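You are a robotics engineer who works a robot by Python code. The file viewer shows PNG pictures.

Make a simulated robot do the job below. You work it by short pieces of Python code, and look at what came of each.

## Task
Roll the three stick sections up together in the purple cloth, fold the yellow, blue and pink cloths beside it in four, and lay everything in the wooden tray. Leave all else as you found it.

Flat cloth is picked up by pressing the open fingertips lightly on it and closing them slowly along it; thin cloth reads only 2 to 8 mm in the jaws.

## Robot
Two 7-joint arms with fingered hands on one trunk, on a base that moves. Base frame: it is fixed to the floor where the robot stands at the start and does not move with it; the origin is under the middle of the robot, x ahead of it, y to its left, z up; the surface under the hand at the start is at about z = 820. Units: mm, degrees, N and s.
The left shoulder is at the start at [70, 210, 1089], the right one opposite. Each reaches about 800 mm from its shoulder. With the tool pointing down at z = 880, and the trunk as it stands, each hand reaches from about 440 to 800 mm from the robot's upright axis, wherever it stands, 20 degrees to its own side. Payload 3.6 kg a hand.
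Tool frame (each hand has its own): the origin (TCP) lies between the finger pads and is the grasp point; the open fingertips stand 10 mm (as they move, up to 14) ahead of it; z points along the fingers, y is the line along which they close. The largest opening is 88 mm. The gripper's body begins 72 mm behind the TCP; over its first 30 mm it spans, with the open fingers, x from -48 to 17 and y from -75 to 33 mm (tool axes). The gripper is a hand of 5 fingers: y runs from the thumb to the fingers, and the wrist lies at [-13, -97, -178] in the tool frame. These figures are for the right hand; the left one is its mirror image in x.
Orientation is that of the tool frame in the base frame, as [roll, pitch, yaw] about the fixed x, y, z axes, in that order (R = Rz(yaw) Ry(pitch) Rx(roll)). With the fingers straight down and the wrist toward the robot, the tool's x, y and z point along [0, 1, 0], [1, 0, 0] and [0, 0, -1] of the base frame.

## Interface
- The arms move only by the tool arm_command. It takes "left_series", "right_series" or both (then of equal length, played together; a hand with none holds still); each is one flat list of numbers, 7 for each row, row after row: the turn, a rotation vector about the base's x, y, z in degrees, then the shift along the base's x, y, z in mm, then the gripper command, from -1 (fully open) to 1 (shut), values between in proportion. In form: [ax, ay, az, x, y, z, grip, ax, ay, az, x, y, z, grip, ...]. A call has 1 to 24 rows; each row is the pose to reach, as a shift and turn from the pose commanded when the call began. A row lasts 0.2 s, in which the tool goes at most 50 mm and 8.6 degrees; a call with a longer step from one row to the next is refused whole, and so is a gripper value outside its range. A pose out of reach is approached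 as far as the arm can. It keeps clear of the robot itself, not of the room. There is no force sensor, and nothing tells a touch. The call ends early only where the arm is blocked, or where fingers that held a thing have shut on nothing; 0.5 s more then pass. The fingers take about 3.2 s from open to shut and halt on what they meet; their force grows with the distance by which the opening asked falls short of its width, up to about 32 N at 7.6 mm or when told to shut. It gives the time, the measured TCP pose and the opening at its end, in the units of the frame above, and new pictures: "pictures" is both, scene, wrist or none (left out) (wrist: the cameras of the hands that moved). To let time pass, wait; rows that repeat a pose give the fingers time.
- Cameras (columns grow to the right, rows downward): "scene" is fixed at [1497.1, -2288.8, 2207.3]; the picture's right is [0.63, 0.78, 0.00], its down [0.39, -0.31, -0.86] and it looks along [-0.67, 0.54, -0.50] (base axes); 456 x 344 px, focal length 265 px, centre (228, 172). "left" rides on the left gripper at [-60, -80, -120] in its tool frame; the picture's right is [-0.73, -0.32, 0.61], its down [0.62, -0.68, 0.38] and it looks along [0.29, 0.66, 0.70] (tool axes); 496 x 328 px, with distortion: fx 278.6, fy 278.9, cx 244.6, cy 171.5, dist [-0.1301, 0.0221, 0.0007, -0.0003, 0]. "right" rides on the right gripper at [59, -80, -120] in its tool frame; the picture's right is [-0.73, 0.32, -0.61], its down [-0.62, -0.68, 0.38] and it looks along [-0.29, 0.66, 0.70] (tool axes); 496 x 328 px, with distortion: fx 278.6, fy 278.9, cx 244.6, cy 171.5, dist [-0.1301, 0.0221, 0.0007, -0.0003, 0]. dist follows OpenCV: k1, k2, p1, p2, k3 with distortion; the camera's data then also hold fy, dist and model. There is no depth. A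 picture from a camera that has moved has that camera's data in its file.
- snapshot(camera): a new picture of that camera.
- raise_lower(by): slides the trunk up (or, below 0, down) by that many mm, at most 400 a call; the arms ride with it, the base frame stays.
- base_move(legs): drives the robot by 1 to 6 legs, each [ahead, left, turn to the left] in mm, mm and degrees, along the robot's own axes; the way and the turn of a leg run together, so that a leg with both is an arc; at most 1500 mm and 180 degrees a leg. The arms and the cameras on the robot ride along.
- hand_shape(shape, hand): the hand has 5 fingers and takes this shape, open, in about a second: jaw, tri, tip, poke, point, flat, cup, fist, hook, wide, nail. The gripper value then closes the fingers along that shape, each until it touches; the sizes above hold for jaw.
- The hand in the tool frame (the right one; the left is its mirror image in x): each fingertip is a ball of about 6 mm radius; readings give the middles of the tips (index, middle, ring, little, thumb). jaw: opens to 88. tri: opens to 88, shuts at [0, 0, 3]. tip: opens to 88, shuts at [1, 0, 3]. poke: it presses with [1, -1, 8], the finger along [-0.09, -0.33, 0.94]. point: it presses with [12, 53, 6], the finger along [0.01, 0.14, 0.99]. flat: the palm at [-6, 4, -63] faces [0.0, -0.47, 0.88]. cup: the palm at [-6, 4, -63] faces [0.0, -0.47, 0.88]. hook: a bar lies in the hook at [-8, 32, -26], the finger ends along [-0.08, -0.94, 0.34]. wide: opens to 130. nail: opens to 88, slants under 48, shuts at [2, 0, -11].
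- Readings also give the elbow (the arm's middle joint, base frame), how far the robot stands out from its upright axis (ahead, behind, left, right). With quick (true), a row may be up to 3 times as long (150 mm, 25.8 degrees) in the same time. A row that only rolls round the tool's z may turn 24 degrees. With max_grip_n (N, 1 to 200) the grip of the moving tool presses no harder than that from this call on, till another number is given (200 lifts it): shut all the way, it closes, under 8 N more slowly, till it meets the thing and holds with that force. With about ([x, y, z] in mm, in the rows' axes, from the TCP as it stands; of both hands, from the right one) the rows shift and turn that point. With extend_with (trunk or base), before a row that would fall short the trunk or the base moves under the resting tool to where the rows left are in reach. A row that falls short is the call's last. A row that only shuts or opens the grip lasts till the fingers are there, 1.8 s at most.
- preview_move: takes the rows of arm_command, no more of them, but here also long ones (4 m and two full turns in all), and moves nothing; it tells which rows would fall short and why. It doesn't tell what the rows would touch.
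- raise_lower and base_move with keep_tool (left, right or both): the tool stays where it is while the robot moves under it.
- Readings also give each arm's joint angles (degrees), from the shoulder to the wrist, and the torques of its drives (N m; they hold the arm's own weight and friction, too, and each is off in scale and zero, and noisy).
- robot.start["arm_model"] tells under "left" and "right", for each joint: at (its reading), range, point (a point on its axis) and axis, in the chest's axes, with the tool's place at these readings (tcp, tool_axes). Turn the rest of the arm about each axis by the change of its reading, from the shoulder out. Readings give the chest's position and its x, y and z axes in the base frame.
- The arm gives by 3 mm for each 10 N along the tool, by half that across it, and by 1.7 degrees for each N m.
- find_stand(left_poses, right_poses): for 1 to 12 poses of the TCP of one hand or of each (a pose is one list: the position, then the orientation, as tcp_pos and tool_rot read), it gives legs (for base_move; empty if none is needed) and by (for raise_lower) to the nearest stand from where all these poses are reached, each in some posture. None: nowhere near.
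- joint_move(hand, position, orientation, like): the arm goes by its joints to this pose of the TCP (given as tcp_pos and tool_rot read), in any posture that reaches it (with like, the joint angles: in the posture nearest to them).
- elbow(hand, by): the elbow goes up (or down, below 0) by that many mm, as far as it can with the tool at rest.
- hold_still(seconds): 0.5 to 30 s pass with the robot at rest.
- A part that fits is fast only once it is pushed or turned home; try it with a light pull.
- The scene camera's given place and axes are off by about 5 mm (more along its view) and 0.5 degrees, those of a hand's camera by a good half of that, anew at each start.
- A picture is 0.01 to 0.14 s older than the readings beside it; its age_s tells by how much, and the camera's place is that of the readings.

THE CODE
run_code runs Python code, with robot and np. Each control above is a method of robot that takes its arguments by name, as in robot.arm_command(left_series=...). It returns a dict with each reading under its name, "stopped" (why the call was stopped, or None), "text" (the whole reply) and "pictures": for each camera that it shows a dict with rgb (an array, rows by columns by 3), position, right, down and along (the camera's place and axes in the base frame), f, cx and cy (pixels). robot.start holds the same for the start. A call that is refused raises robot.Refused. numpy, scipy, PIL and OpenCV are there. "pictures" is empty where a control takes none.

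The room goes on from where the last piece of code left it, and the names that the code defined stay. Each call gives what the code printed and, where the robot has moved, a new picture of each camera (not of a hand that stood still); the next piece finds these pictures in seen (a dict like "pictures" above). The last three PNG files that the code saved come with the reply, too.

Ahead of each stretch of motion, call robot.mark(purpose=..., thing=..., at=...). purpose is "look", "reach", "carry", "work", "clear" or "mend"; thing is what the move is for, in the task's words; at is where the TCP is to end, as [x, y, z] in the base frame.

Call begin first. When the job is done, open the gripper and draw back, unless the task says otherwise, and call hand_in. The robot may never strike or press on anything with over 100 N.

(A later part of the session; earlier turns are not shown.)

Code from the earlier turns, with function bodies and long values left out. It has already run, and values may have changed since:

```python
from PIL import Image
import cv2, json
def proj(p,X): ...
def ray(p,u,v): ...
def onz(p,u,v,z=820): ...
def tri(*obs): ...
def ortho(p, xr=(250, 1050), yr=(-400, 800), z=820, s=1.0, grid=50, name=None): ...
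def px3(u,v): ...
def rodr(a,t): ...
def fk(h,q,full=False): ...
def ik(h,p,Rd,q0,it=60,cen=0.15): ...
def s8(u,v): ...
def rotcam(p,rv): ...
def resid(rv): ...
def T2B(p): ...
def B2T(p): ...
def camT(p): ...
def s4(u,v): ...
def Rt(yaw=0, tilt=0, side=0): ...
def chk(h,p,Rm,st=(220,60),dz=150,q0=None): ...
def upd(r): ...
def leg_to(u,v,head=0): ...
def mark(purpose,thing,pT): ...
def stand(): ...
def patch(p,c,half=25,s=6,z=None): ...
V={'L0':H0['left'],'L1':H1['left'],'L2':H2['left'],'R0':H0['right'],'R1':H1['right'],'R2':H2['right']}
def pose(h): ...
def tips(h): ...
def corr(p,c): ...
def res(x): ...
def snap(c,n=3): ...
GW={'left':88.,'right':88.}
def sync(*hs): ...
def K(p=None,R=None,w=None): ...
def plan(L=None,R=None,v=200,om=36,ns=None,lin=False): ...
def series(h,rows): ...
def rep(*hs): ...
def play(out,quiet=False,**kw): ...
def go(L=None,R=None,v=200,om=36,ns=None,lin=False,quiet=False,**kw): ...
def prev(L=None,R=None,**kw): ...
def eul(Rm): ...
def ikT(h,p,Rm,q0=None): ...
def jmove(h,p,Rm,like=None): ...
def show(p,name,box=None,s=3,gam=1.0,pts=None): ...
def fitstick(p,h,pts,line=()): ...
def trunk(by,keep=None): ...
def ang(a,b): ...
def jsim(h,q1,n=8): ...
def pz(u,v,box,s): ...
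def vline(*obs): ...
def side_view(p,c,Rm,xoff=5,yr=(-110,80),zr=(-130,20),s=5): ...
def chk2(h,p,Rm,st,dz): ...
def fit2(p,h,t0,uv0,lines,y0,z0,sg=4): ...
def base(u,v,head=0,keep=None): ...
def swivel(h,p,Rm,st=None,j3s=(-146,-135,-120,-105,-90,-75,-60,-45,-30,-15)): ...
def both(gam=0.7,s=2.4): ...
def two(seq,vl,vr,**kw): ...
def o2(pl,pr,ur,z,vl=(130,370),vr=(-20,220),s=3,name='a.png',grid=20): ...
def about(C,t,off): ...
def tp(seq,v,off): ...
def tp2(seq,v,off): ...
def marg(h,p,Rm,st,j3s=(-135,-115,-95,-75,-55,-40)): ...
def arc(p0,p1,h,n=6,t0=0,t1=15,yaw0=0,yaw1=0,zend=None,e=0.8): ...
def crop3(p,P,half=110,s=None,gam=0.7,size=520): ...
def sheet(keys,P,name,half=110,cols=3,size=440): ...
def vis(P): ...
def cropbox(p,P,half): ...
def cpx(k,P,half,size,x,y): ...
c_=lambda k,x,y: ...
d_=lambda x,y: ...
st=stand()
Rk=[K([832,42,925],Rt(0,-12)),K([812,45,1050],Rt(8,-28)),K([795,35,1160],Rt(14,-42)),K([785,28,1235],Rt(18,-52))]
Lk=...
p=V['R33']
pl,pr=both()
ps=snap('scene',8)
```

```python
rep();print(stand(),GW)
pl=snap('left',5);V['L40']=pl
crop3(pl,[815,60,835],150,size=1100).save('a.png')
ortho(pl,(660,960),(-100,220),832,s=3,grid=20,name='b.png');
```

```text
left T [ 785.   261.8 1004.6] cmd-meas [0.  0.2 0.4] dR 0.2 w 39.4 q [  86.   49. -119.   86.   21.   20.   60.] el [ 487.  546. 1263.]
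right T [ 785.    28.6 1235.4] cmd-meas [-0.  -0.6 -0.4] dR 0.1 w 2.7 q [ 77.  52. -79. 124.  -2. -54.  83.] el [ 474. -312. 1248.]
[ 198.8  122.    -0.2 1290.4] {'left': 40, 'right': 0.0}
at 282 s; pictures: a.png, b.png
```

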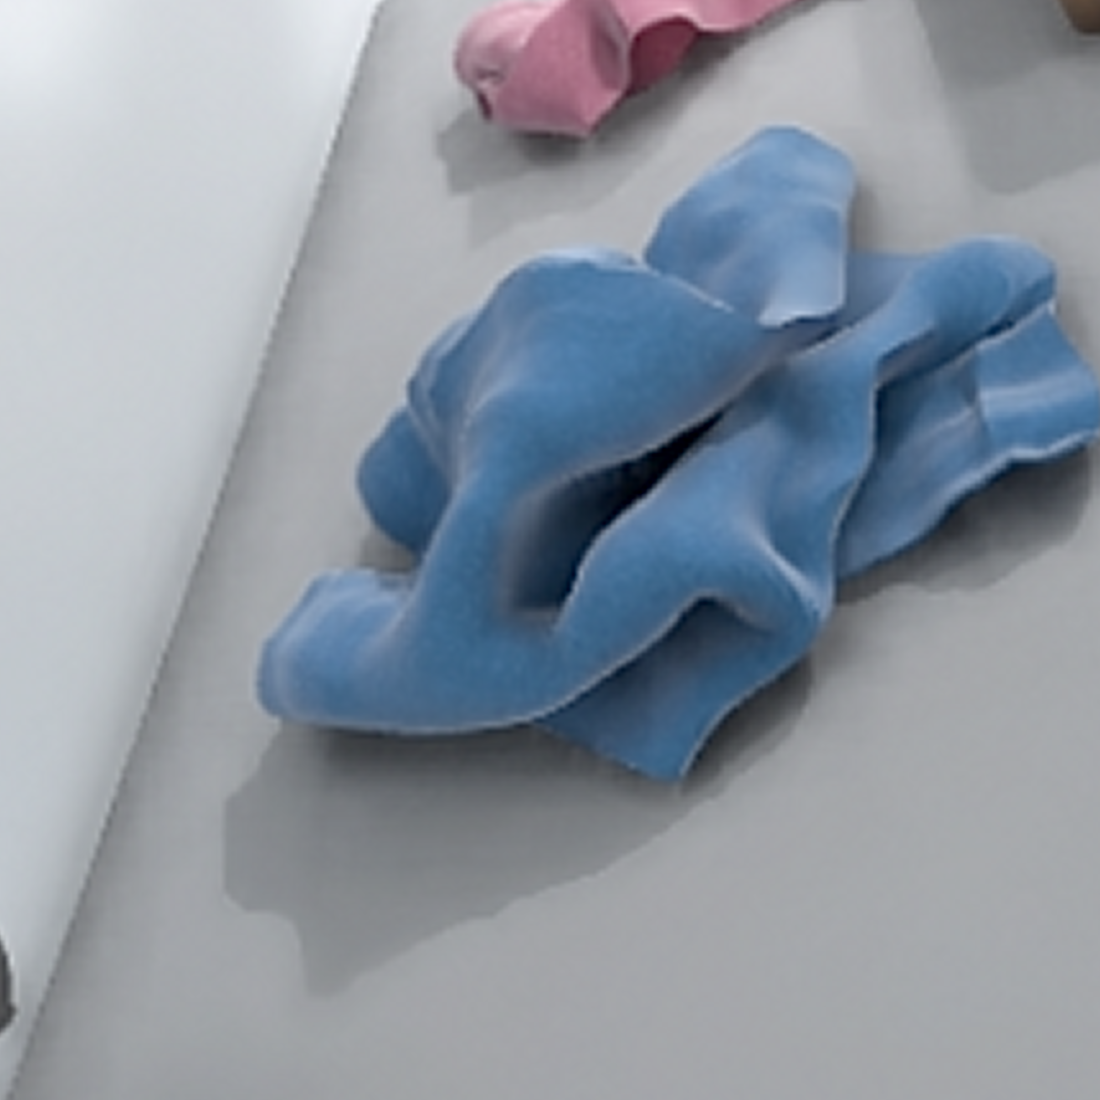

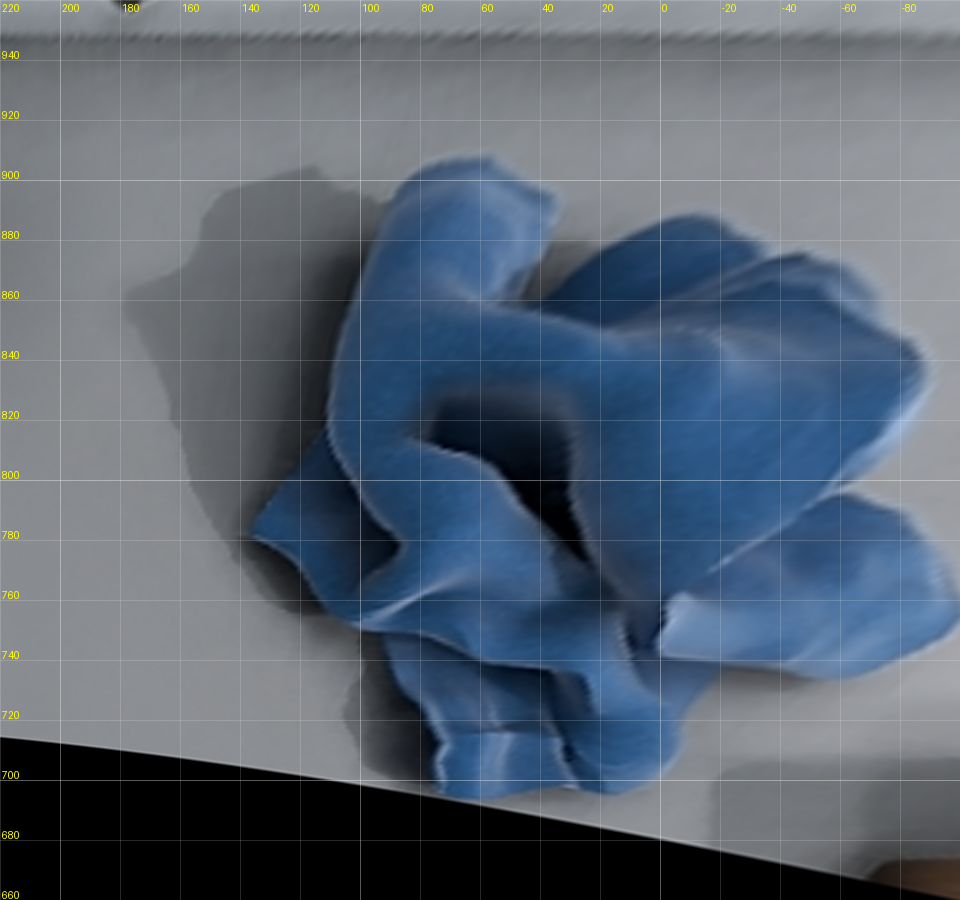

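```python
Rk=[K([790,-25,1110],Rt(20,-22),16),K([780,-70,985],Rt(20,10),30)]
prev(R=Rk)
mark('mend','blue cloth, which slipped out: reach for a corner again',[780,-70,985])
go(R=Rk,v=220)
pr=snap('right',5);V['R41']=pr;show(pr,'a.png',gam=0.7,s=2.4)
ortho(pr,(660,960),(-100,220),838,s=3,grid=20,name='b.png');
```

```text
10 rows: every row is in reach
t 284.1 rows 10
right T [780.5 -68.9 985.8] cmd-meas [-0.5 -1.1 -0.8] dR 0.2 w 29.7 q [  85.   44. -103.   89.   72.  -50.   32.] el [ 504. -282. 1263.]
at 284 s; pictures: scene, right, a.png, b.png
```

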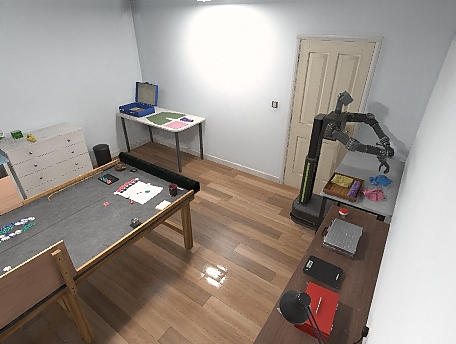

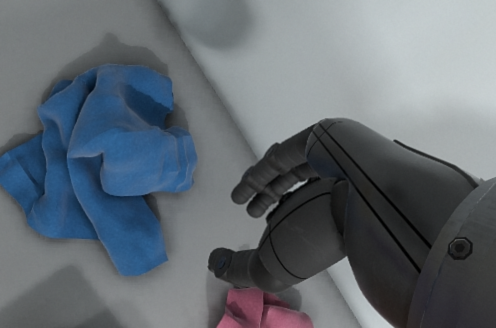

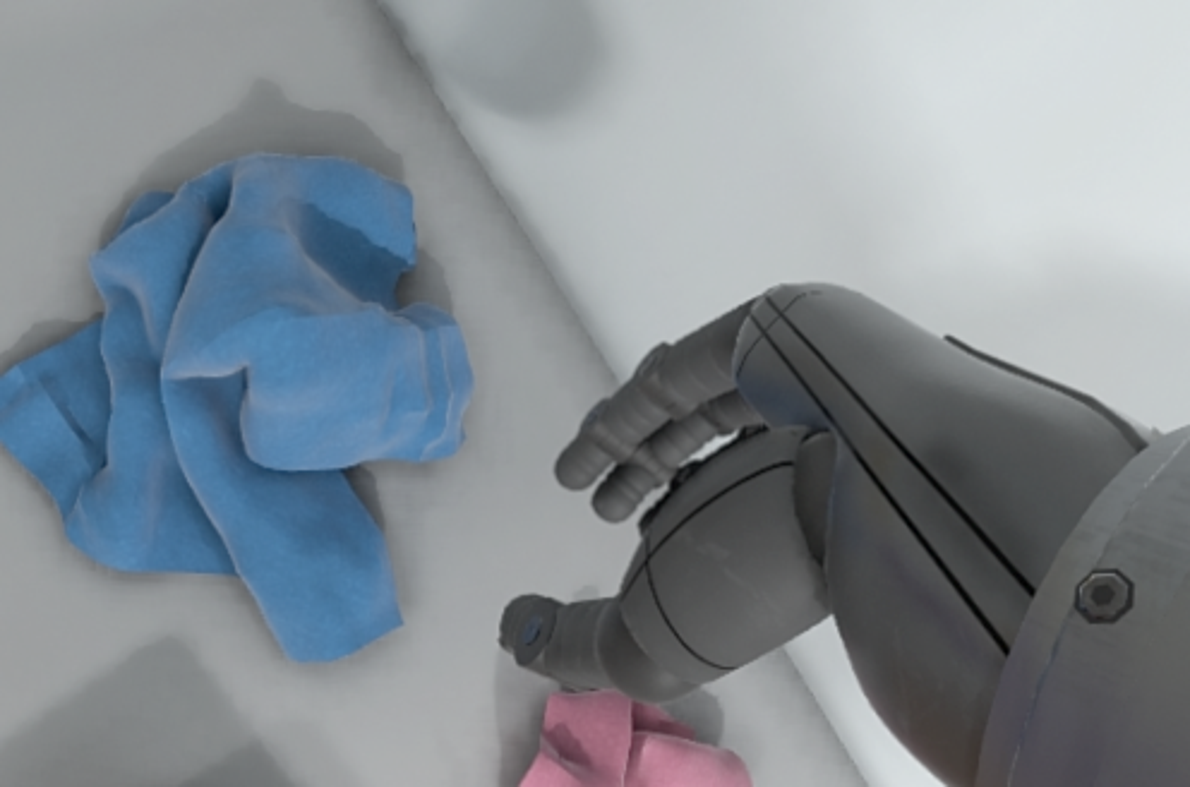

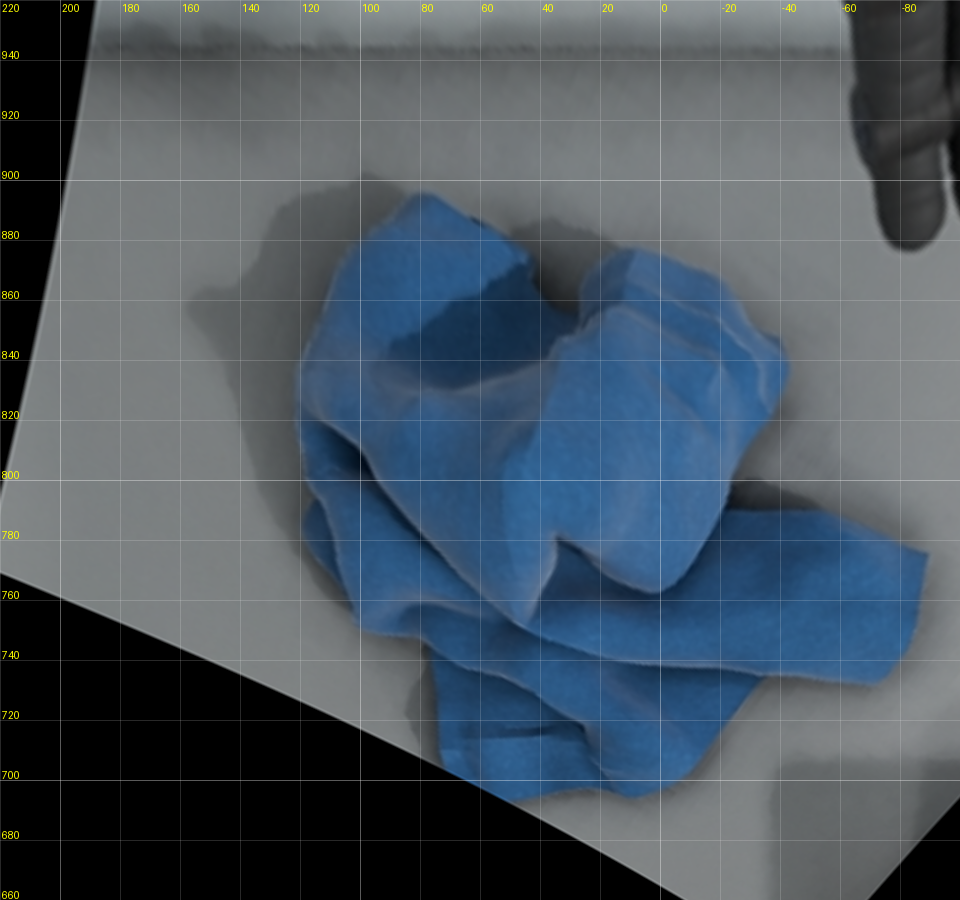

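```python
def enh(im,k=2.2):
    a=np.array(im).astype(np.float32);b=cv2.GaussianBlur(a,(0,0),25);return Image.fromarray(np.clip(b+(a-b)*k,0,255).astype(np.uint8))
pr=snap('right',10);V['R41']=pr;pl=snap('left',10);V['L40']=pl
PC=[745,0,832]
enh(crop3(pr,PC,115,size=1100)).save('a.png')
enh(crop3(pl,PC,100,size=1100)).save('b.png')
ps=snap('scene',12);show(ps,'c.png',box=(362,168,398,192),s=28,gam=0.8)
```

```text
at 284 s; pictures: a.png, b.png, c.png
```

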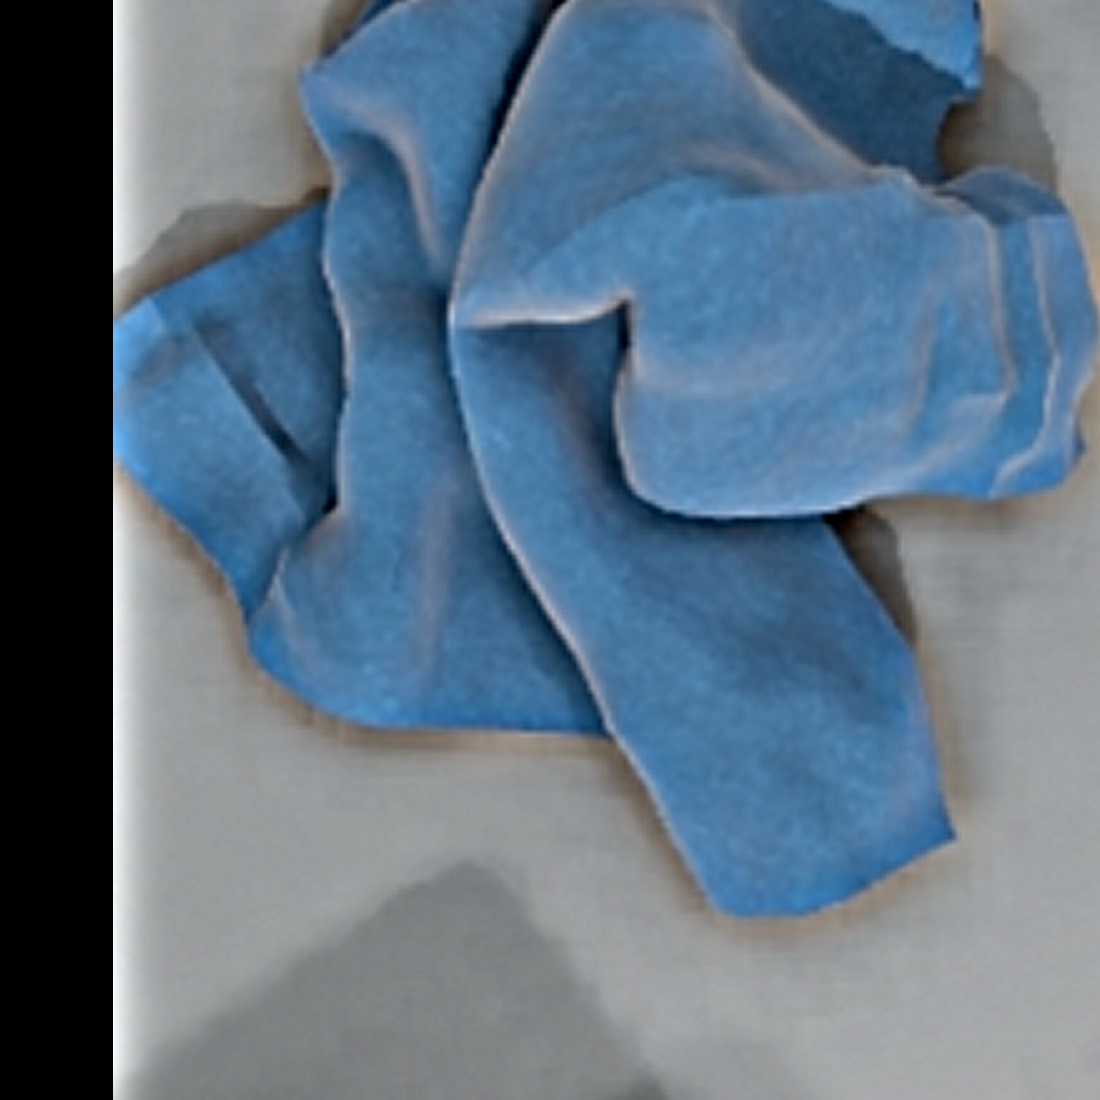

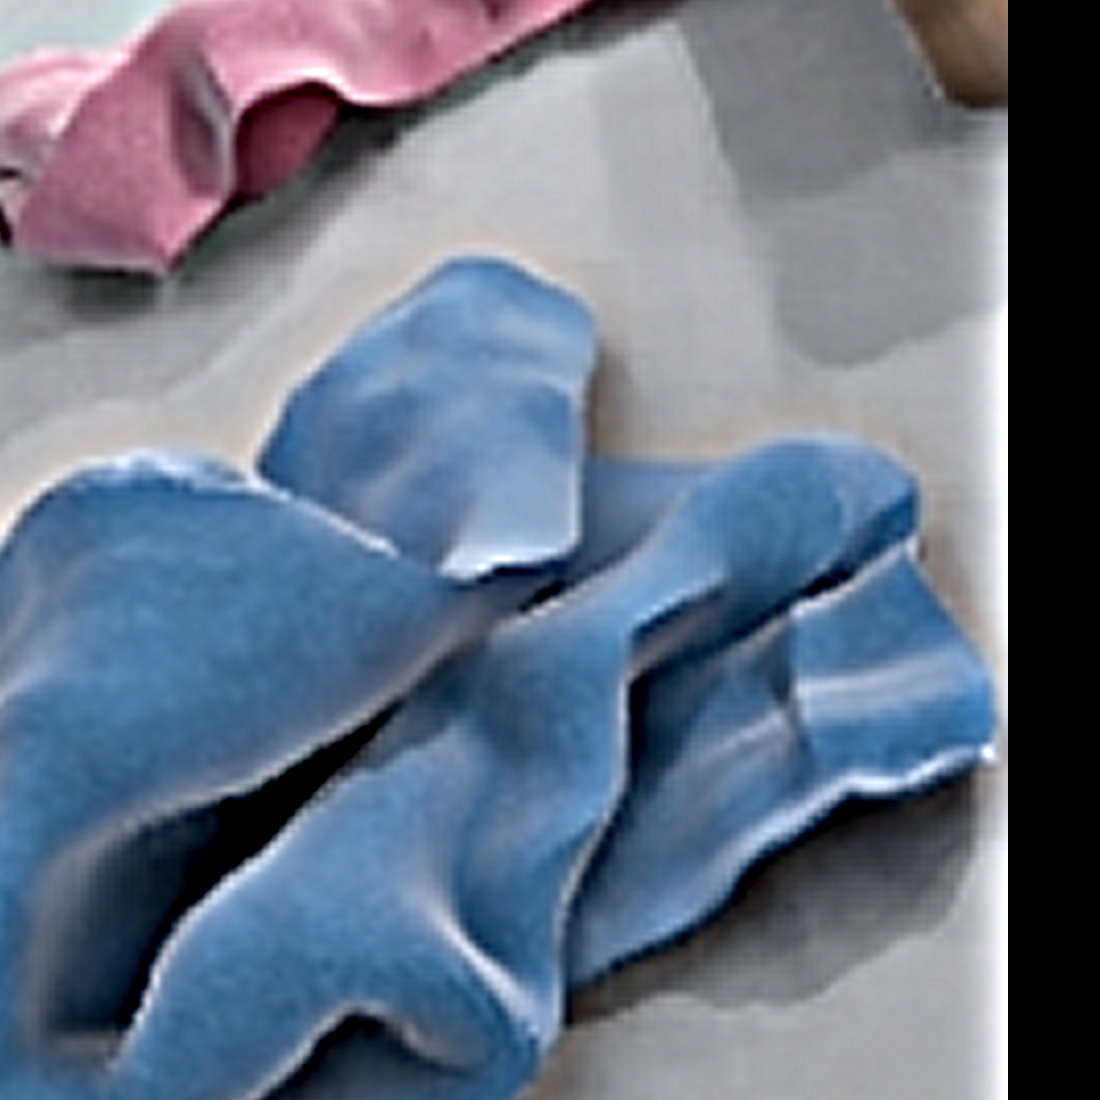

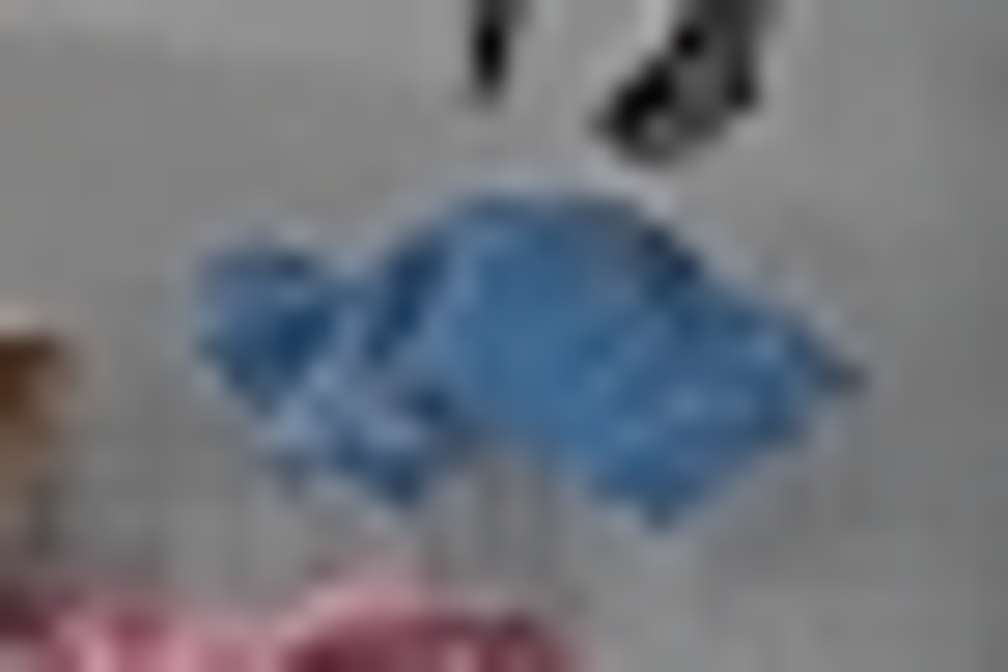

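```python
r_=lambda x,y:cpx('R41',PC,115,1100,x,y);l_=lambda x,y:cpx('L40',PC,100,1100,x,y)
for n,a,b in [('C2 tip',(955,838),(478,258)),('C2 fold',(725,912),(595,320)),('C2 ea bend',(912,645),(300,385)),('C3 crease left',(152,298),(850,795)),('C3 pleat',(250,620),(912,552)),('crease r',(300,490),(795,612)),('C3 far',(325,205),(570,990)),('rim',(305,75),(555,1050))]:
    X,e=tri(r_(*a),l_(*b));print(n,X.round(1),np.round(e,1))
for z in (825,835,845): print('C3',z,onz(*l_(993,752),z).round(1),'C2',onz(*r_(955,838),z).round(1))
st=stand()
print('R',marg('right',[772,-70,828],Rt(72,-4),st),marg('right',[772,-70,828],Rt(-15,-4),st))
print('L',marg('left',[712,55,828],Rt(0,-4),st),marg('left',[712,55,828],Rt(-10,-10),st))
```

```text
C2 tip [762.1 -89.2 839.5] [12.6 12.6]
C2 fold [735.1 -74.9 823.6] [0.6 0.6]
C2 ea bend [782.5 -52.4 849.9] [4.4 4.4]
C3 crease left [711.3  74.9 833.4] [0.6 0.6]
C3 pleat [697.9  18.4 823. ] [1.4 1.4]
crease r [714.5  32.7 830.9] [0.4 0.4]
C3 far [748.7  82.8 821.8] [3.3 3.3]
rim [752.  103.2 832.2] [1.1 1.1]
C3 825 [696.4  65.7 825. ] C2 [778.7 -91.9 825. ]
C3 835 [695.2  77.  835. ] C2 [776.2 -89.8 835. ]
C3 845 [693.9  88.4 845. ] C2 [773.8 -87.8 845. ]
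R -19/6/29/31/24/19 12/29/25/22/21/20
L 12/18/14/12/14/13 12/22/20/21/24/17
at 284 s; pictures: none, as the robot has not moved
```

```python
Lk=[K([745,160,950],Rt(-28,-18),30),K([706,60,862],Rt(0,-8),24)]
Rk=[K([772,-74,930],Rt(48,2),28),K([768,-74,862],Rt(72,-6),24)]
prev(L=Lk+[K([713,58,828],Rt(0,-6),24)],R=Rk+[K([770,-70,828],Rt(72,-4),24)])
mark('reach','blue cloth, two corners',[768,-74,862])
go(L=Lk,R=Rk,v=170)
pl,pr=both();V['L42'],V['R42']=pl,pr
o2(pl,pr,(670,830),828,vl=(-20,140),vr=(-130,30),name='c.png',s=4)
```

```text
11 rows: every row is in reach
t 287.5 rows 10
left T [706.9  59.8 861.2] cmd-meas [-0.9  0.2  0.8] dR 0.0 w 24.3 q [ 48.   8. -88.  83.   4. -75.  87.] el [ 499.  346. 1088.]
right T [767.7 -73.3 862.9] cmd-meas [ 0.3 -0.7 -0.9] dR 0.4 w 24.0 q [ 57.  38. -80.  58. 119. -47. -77.] el [ 484. -256. 1153.]
at 287 s; pictures: scene, right, left, a.png, b.png, c.png
```

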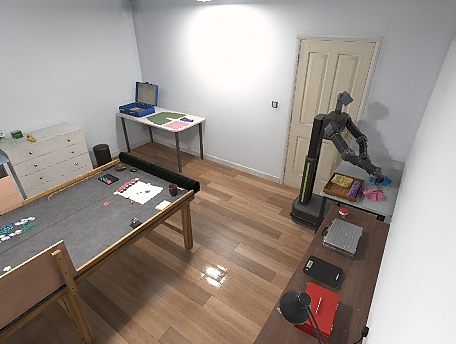

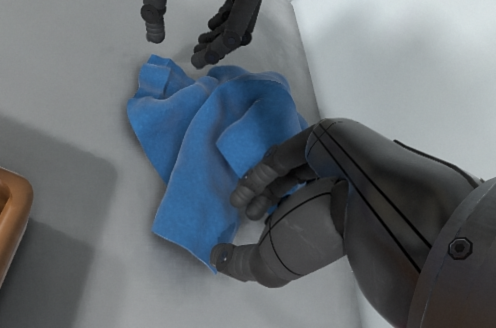

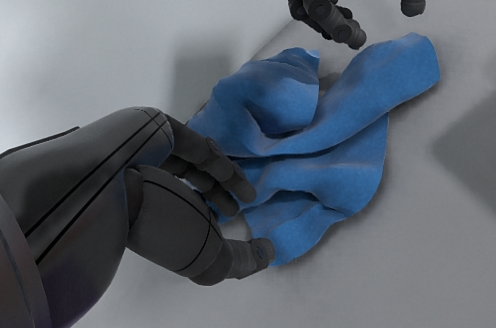

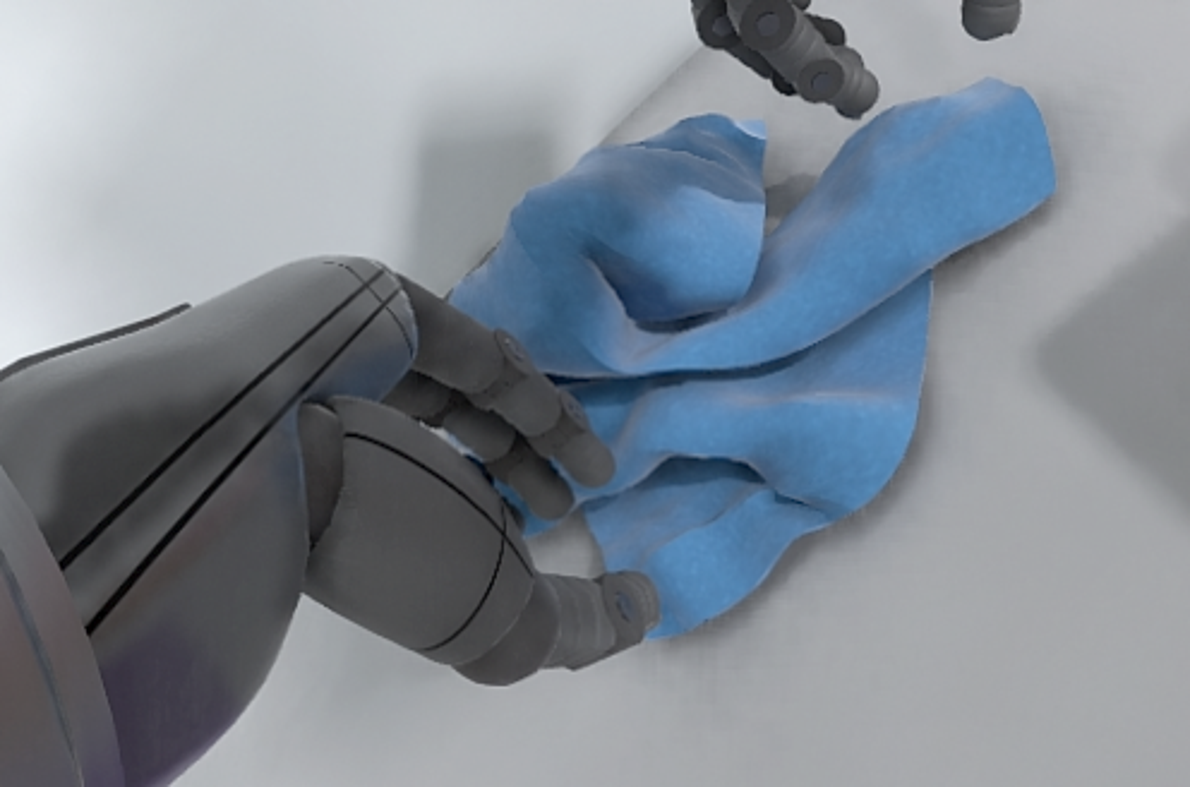

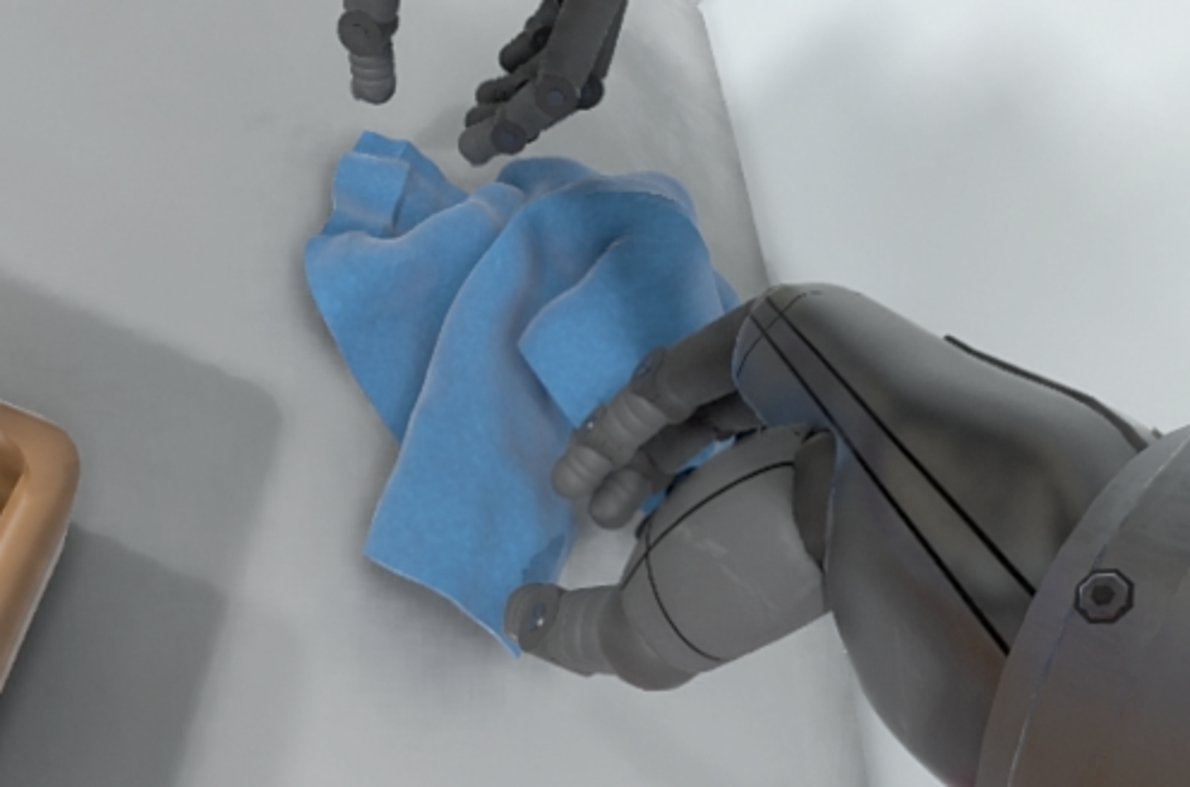

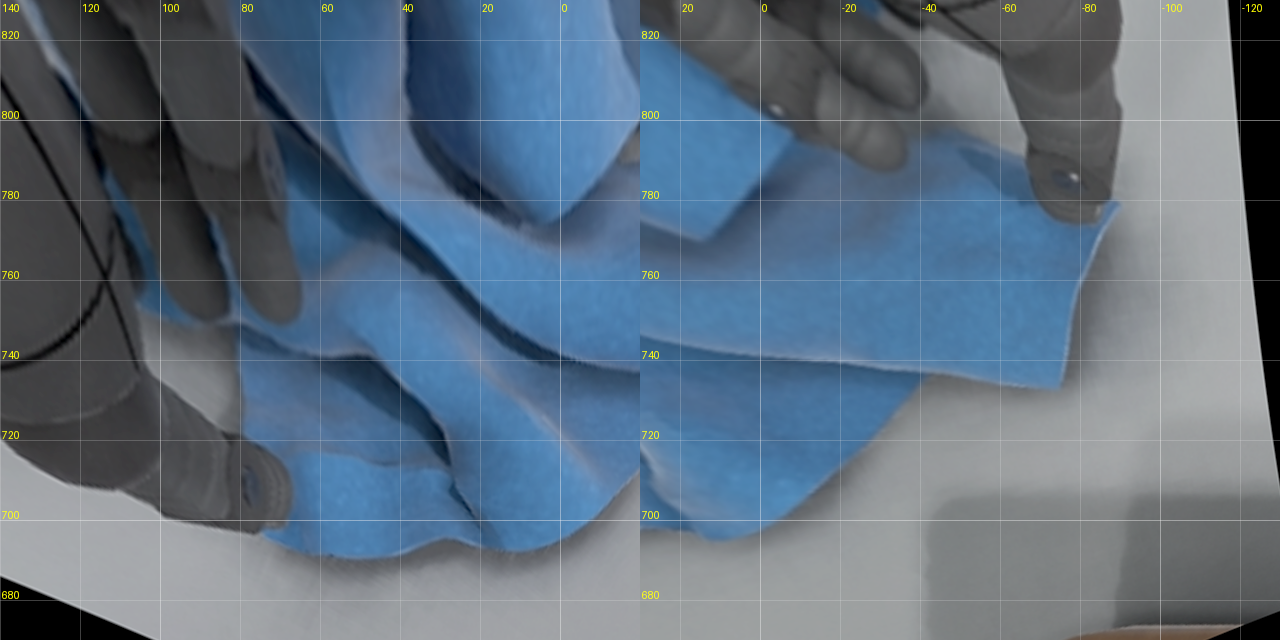

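```python
pr=snap('right',10);V['R42']=pr;pl=snap('left',10);V['L42']=pl
PD=[757,-65,828]
enh(crop3(pr,PD,55,size=1000),1.8).save('a.png')
enh(crop3(pl,PD,65,size=1000),1.8).save('b.png')
PE=[712,50,830]
Image.fromarray(np.hstack([np.array(enh(crop3(pr,PE,50,size=650),1.8)),np.array(enh(crop3(pl,PE,50,size=650),1.8))])).save('c.png')
```

```text
at 287 s; pictures: a.png, b.png, c.png
```

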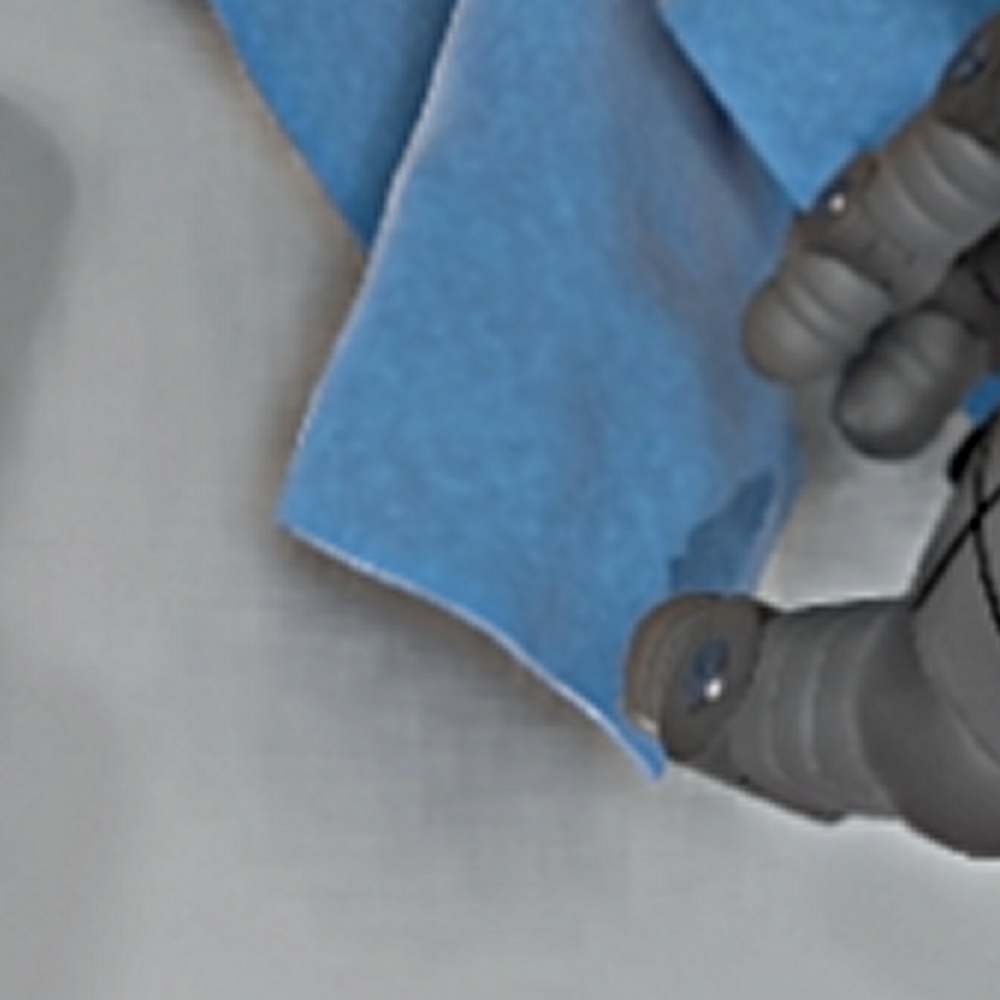

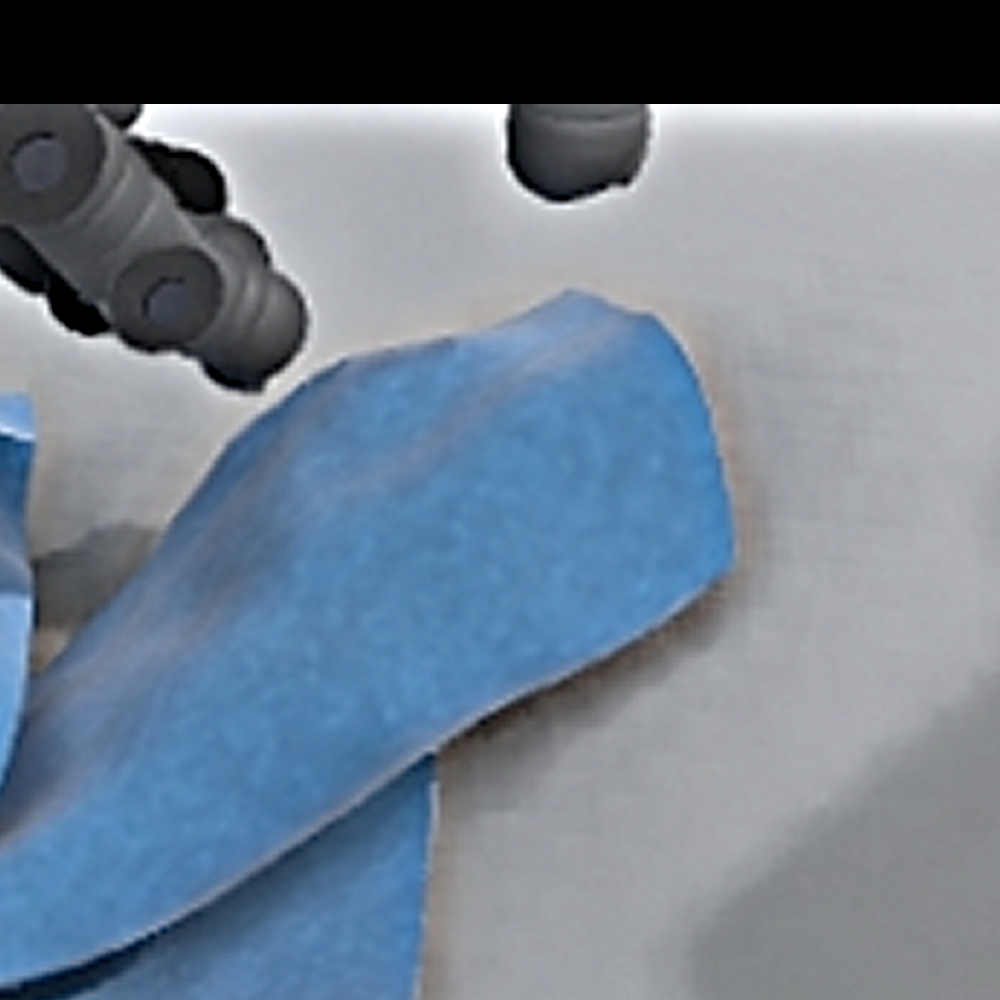

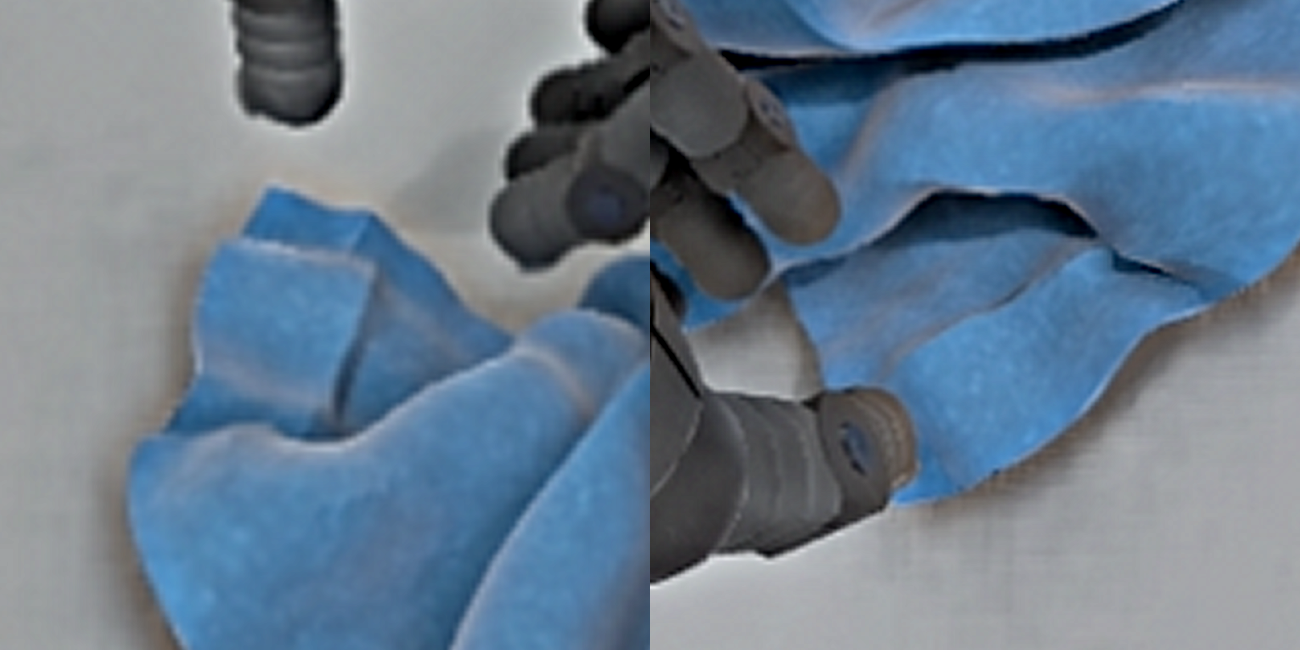

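```python
Lk=[K([708,57,842],Rt(0,-7),24),K([713,57,827.3],Rt(0,-5),24)]
Rk=[K([757,-62,846],Rt(78,-6),25),K([754,-56,827.6],Rt(80,-4),25)]
prev(L=Lk,R=Rk)
mark('reach','blue cloth, two corners',[754,-56,828])
go(L=Lk,R=Rk,v=70)
print(tips('left'));print(tips('right'))
pl,pr=both()
```

```text
2 rows: every row is in reach
t 288.8 rows 4
left T [712.1  56.7 831.5] cmd-meas [ 0.9  0.3 -4.2] dR 0.3 w 25.4 q [ 48.   5. -89.  74.   7. -69.  87.] el [ 497.  331. 1086.]
right T [752.8 -55.5 832.3] cmd-meas [ 1.2 -0.5 -4.7] dR 0.3 w 24.8 q [ 55.  32. -80.  51. 118. -51. -85.] el [ 493. -228. 1137.]
[[729.4  50.9 830.7]
 [730.4  66.  830. ]
 [730.   79.8 832.9]
 [731.4  92.9 843. ]
 [694.1  57.6 828.2]]
[[751.5 -37.1 831.2]
 [765.1 -39.9 829.8]
 [779.2 -41.3 833.7]
 [791.1 -41.5 843.4]
 [749.9 -74.  828.2]]
at 289 s; pictures: scene, right, left, a.png, b.png
```

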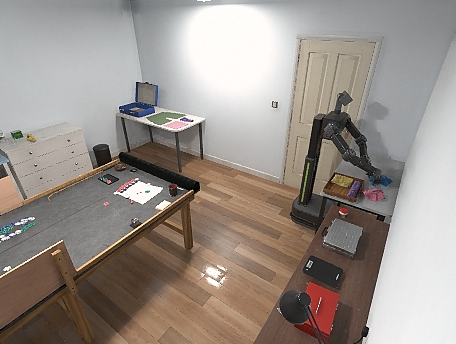

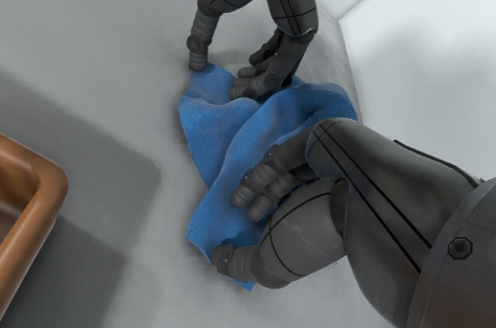

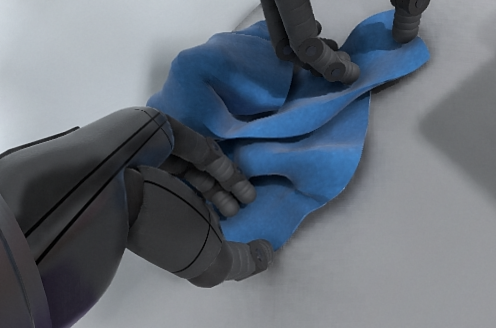

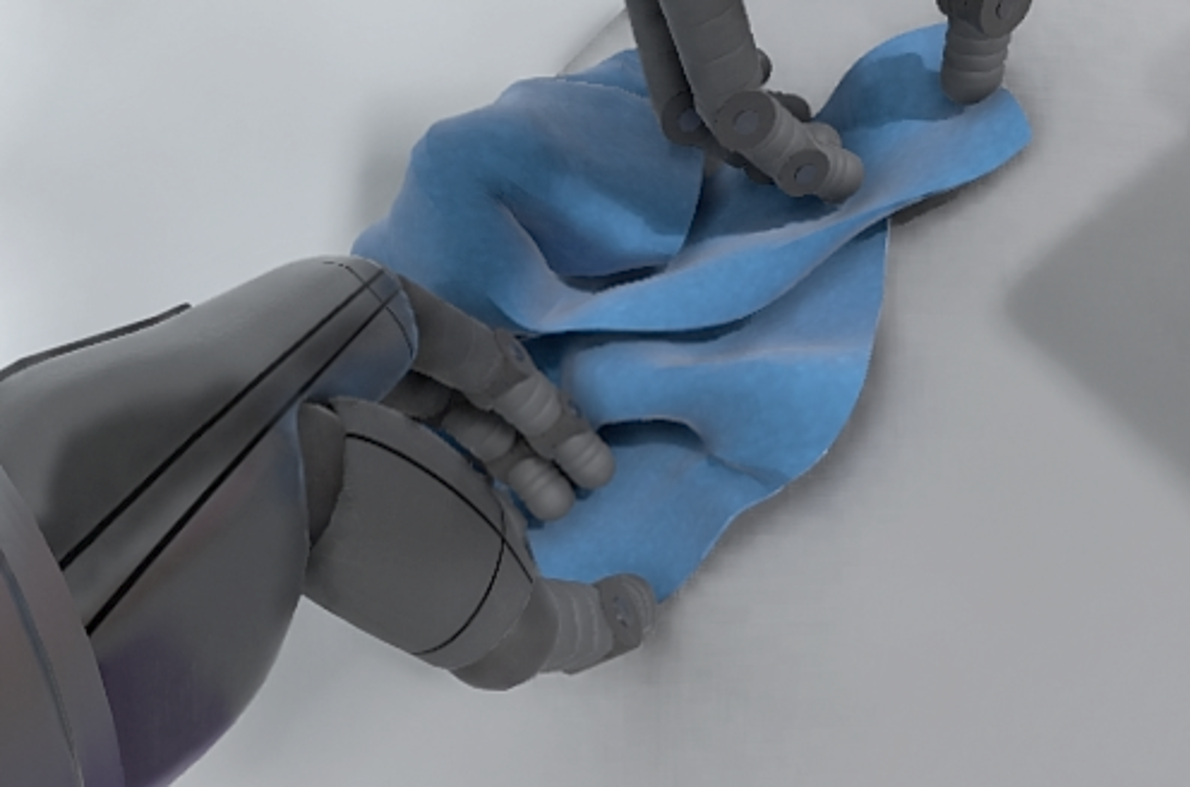

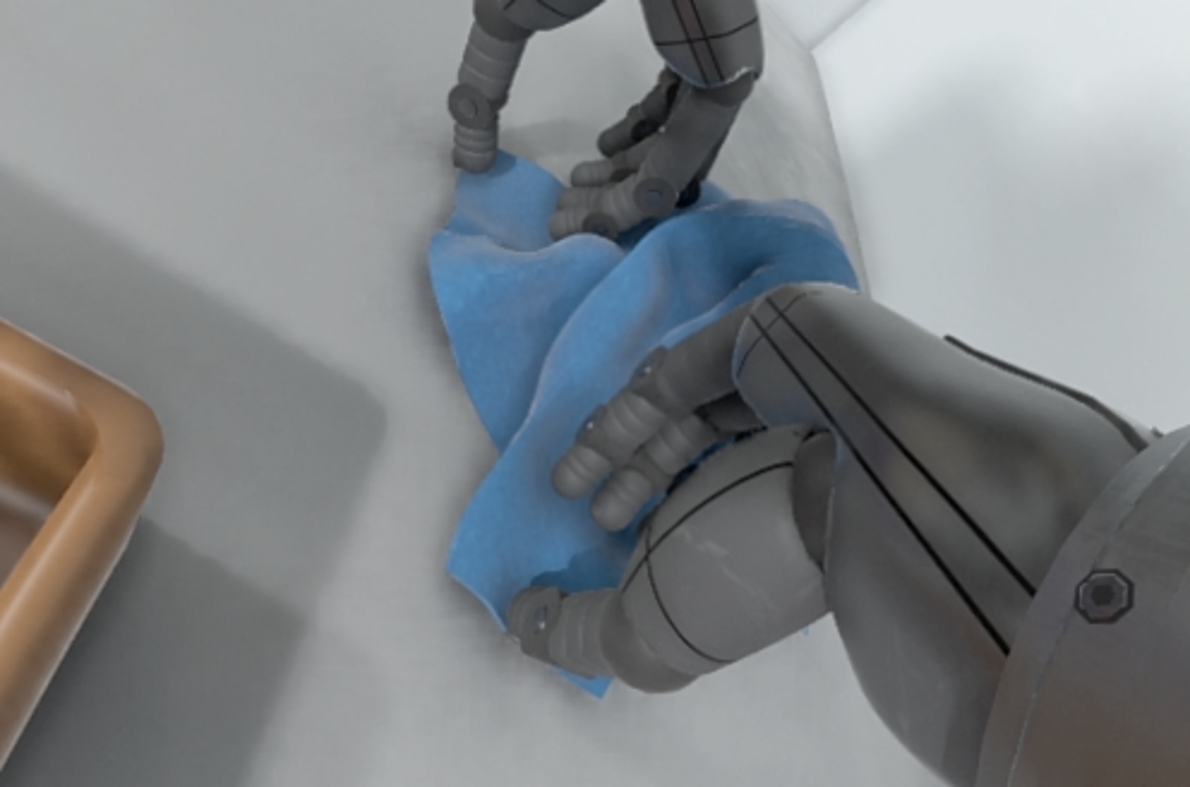

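```python
mark('work','pinch two corners of the blue cloth',[754,-56,828])
Lk=[K([713,57,828],Rt(0,-2),20),K([713,57,827.6],Rt(0,-6),10),K([713,57,827.2],Rt(0,-10),0)]
Rk=[K([754,-56,828.5],Rt(80,-2),20),K([754,-56,828],Rt(80,-5),10),K([754,-56,827.6],Rt(80,-9),0)]
go(L=Lk,R=Rk,ns=[2,4,4],lin=True,max_grip_n=12)
print(tips('left'));print(tips('right'))
pl,pr=both()
```

```text
t 291.5 rows 10
left T [713.5  56.9 829.4] cmd-meas [-0.5  0.1 -2.2] dR 0.1 w 7.8 q [ 47.   6. -90.  75.  -1. -69.  91.] el [ 492.  332. 1079.]
right T [754.4 -54.6 830.8] cmd-meas [-0.4 -1.4 -3.2] dR 0.3 w 6.5 q [ 53.  32. -78.  47. 125. -53. -93.] el [ 490. -226. 1130.]
[[722.2  51.3 827.6]
 [722.5  65.2 827.6]
 [717.2  79.9 828.8]
 [716.4  93.3 840.7]
 [709.2  55.7 828.9]]
[[751.3 -44.  828.8]
 [765.3 -46.8 830.2]
 [777.4 -53.8 831.7]
 [790.5 -56.7 841.5]
 [753.3 -55.  831.1]]
at 291 s; pictures: scene, right, left, a.png, b.png
```

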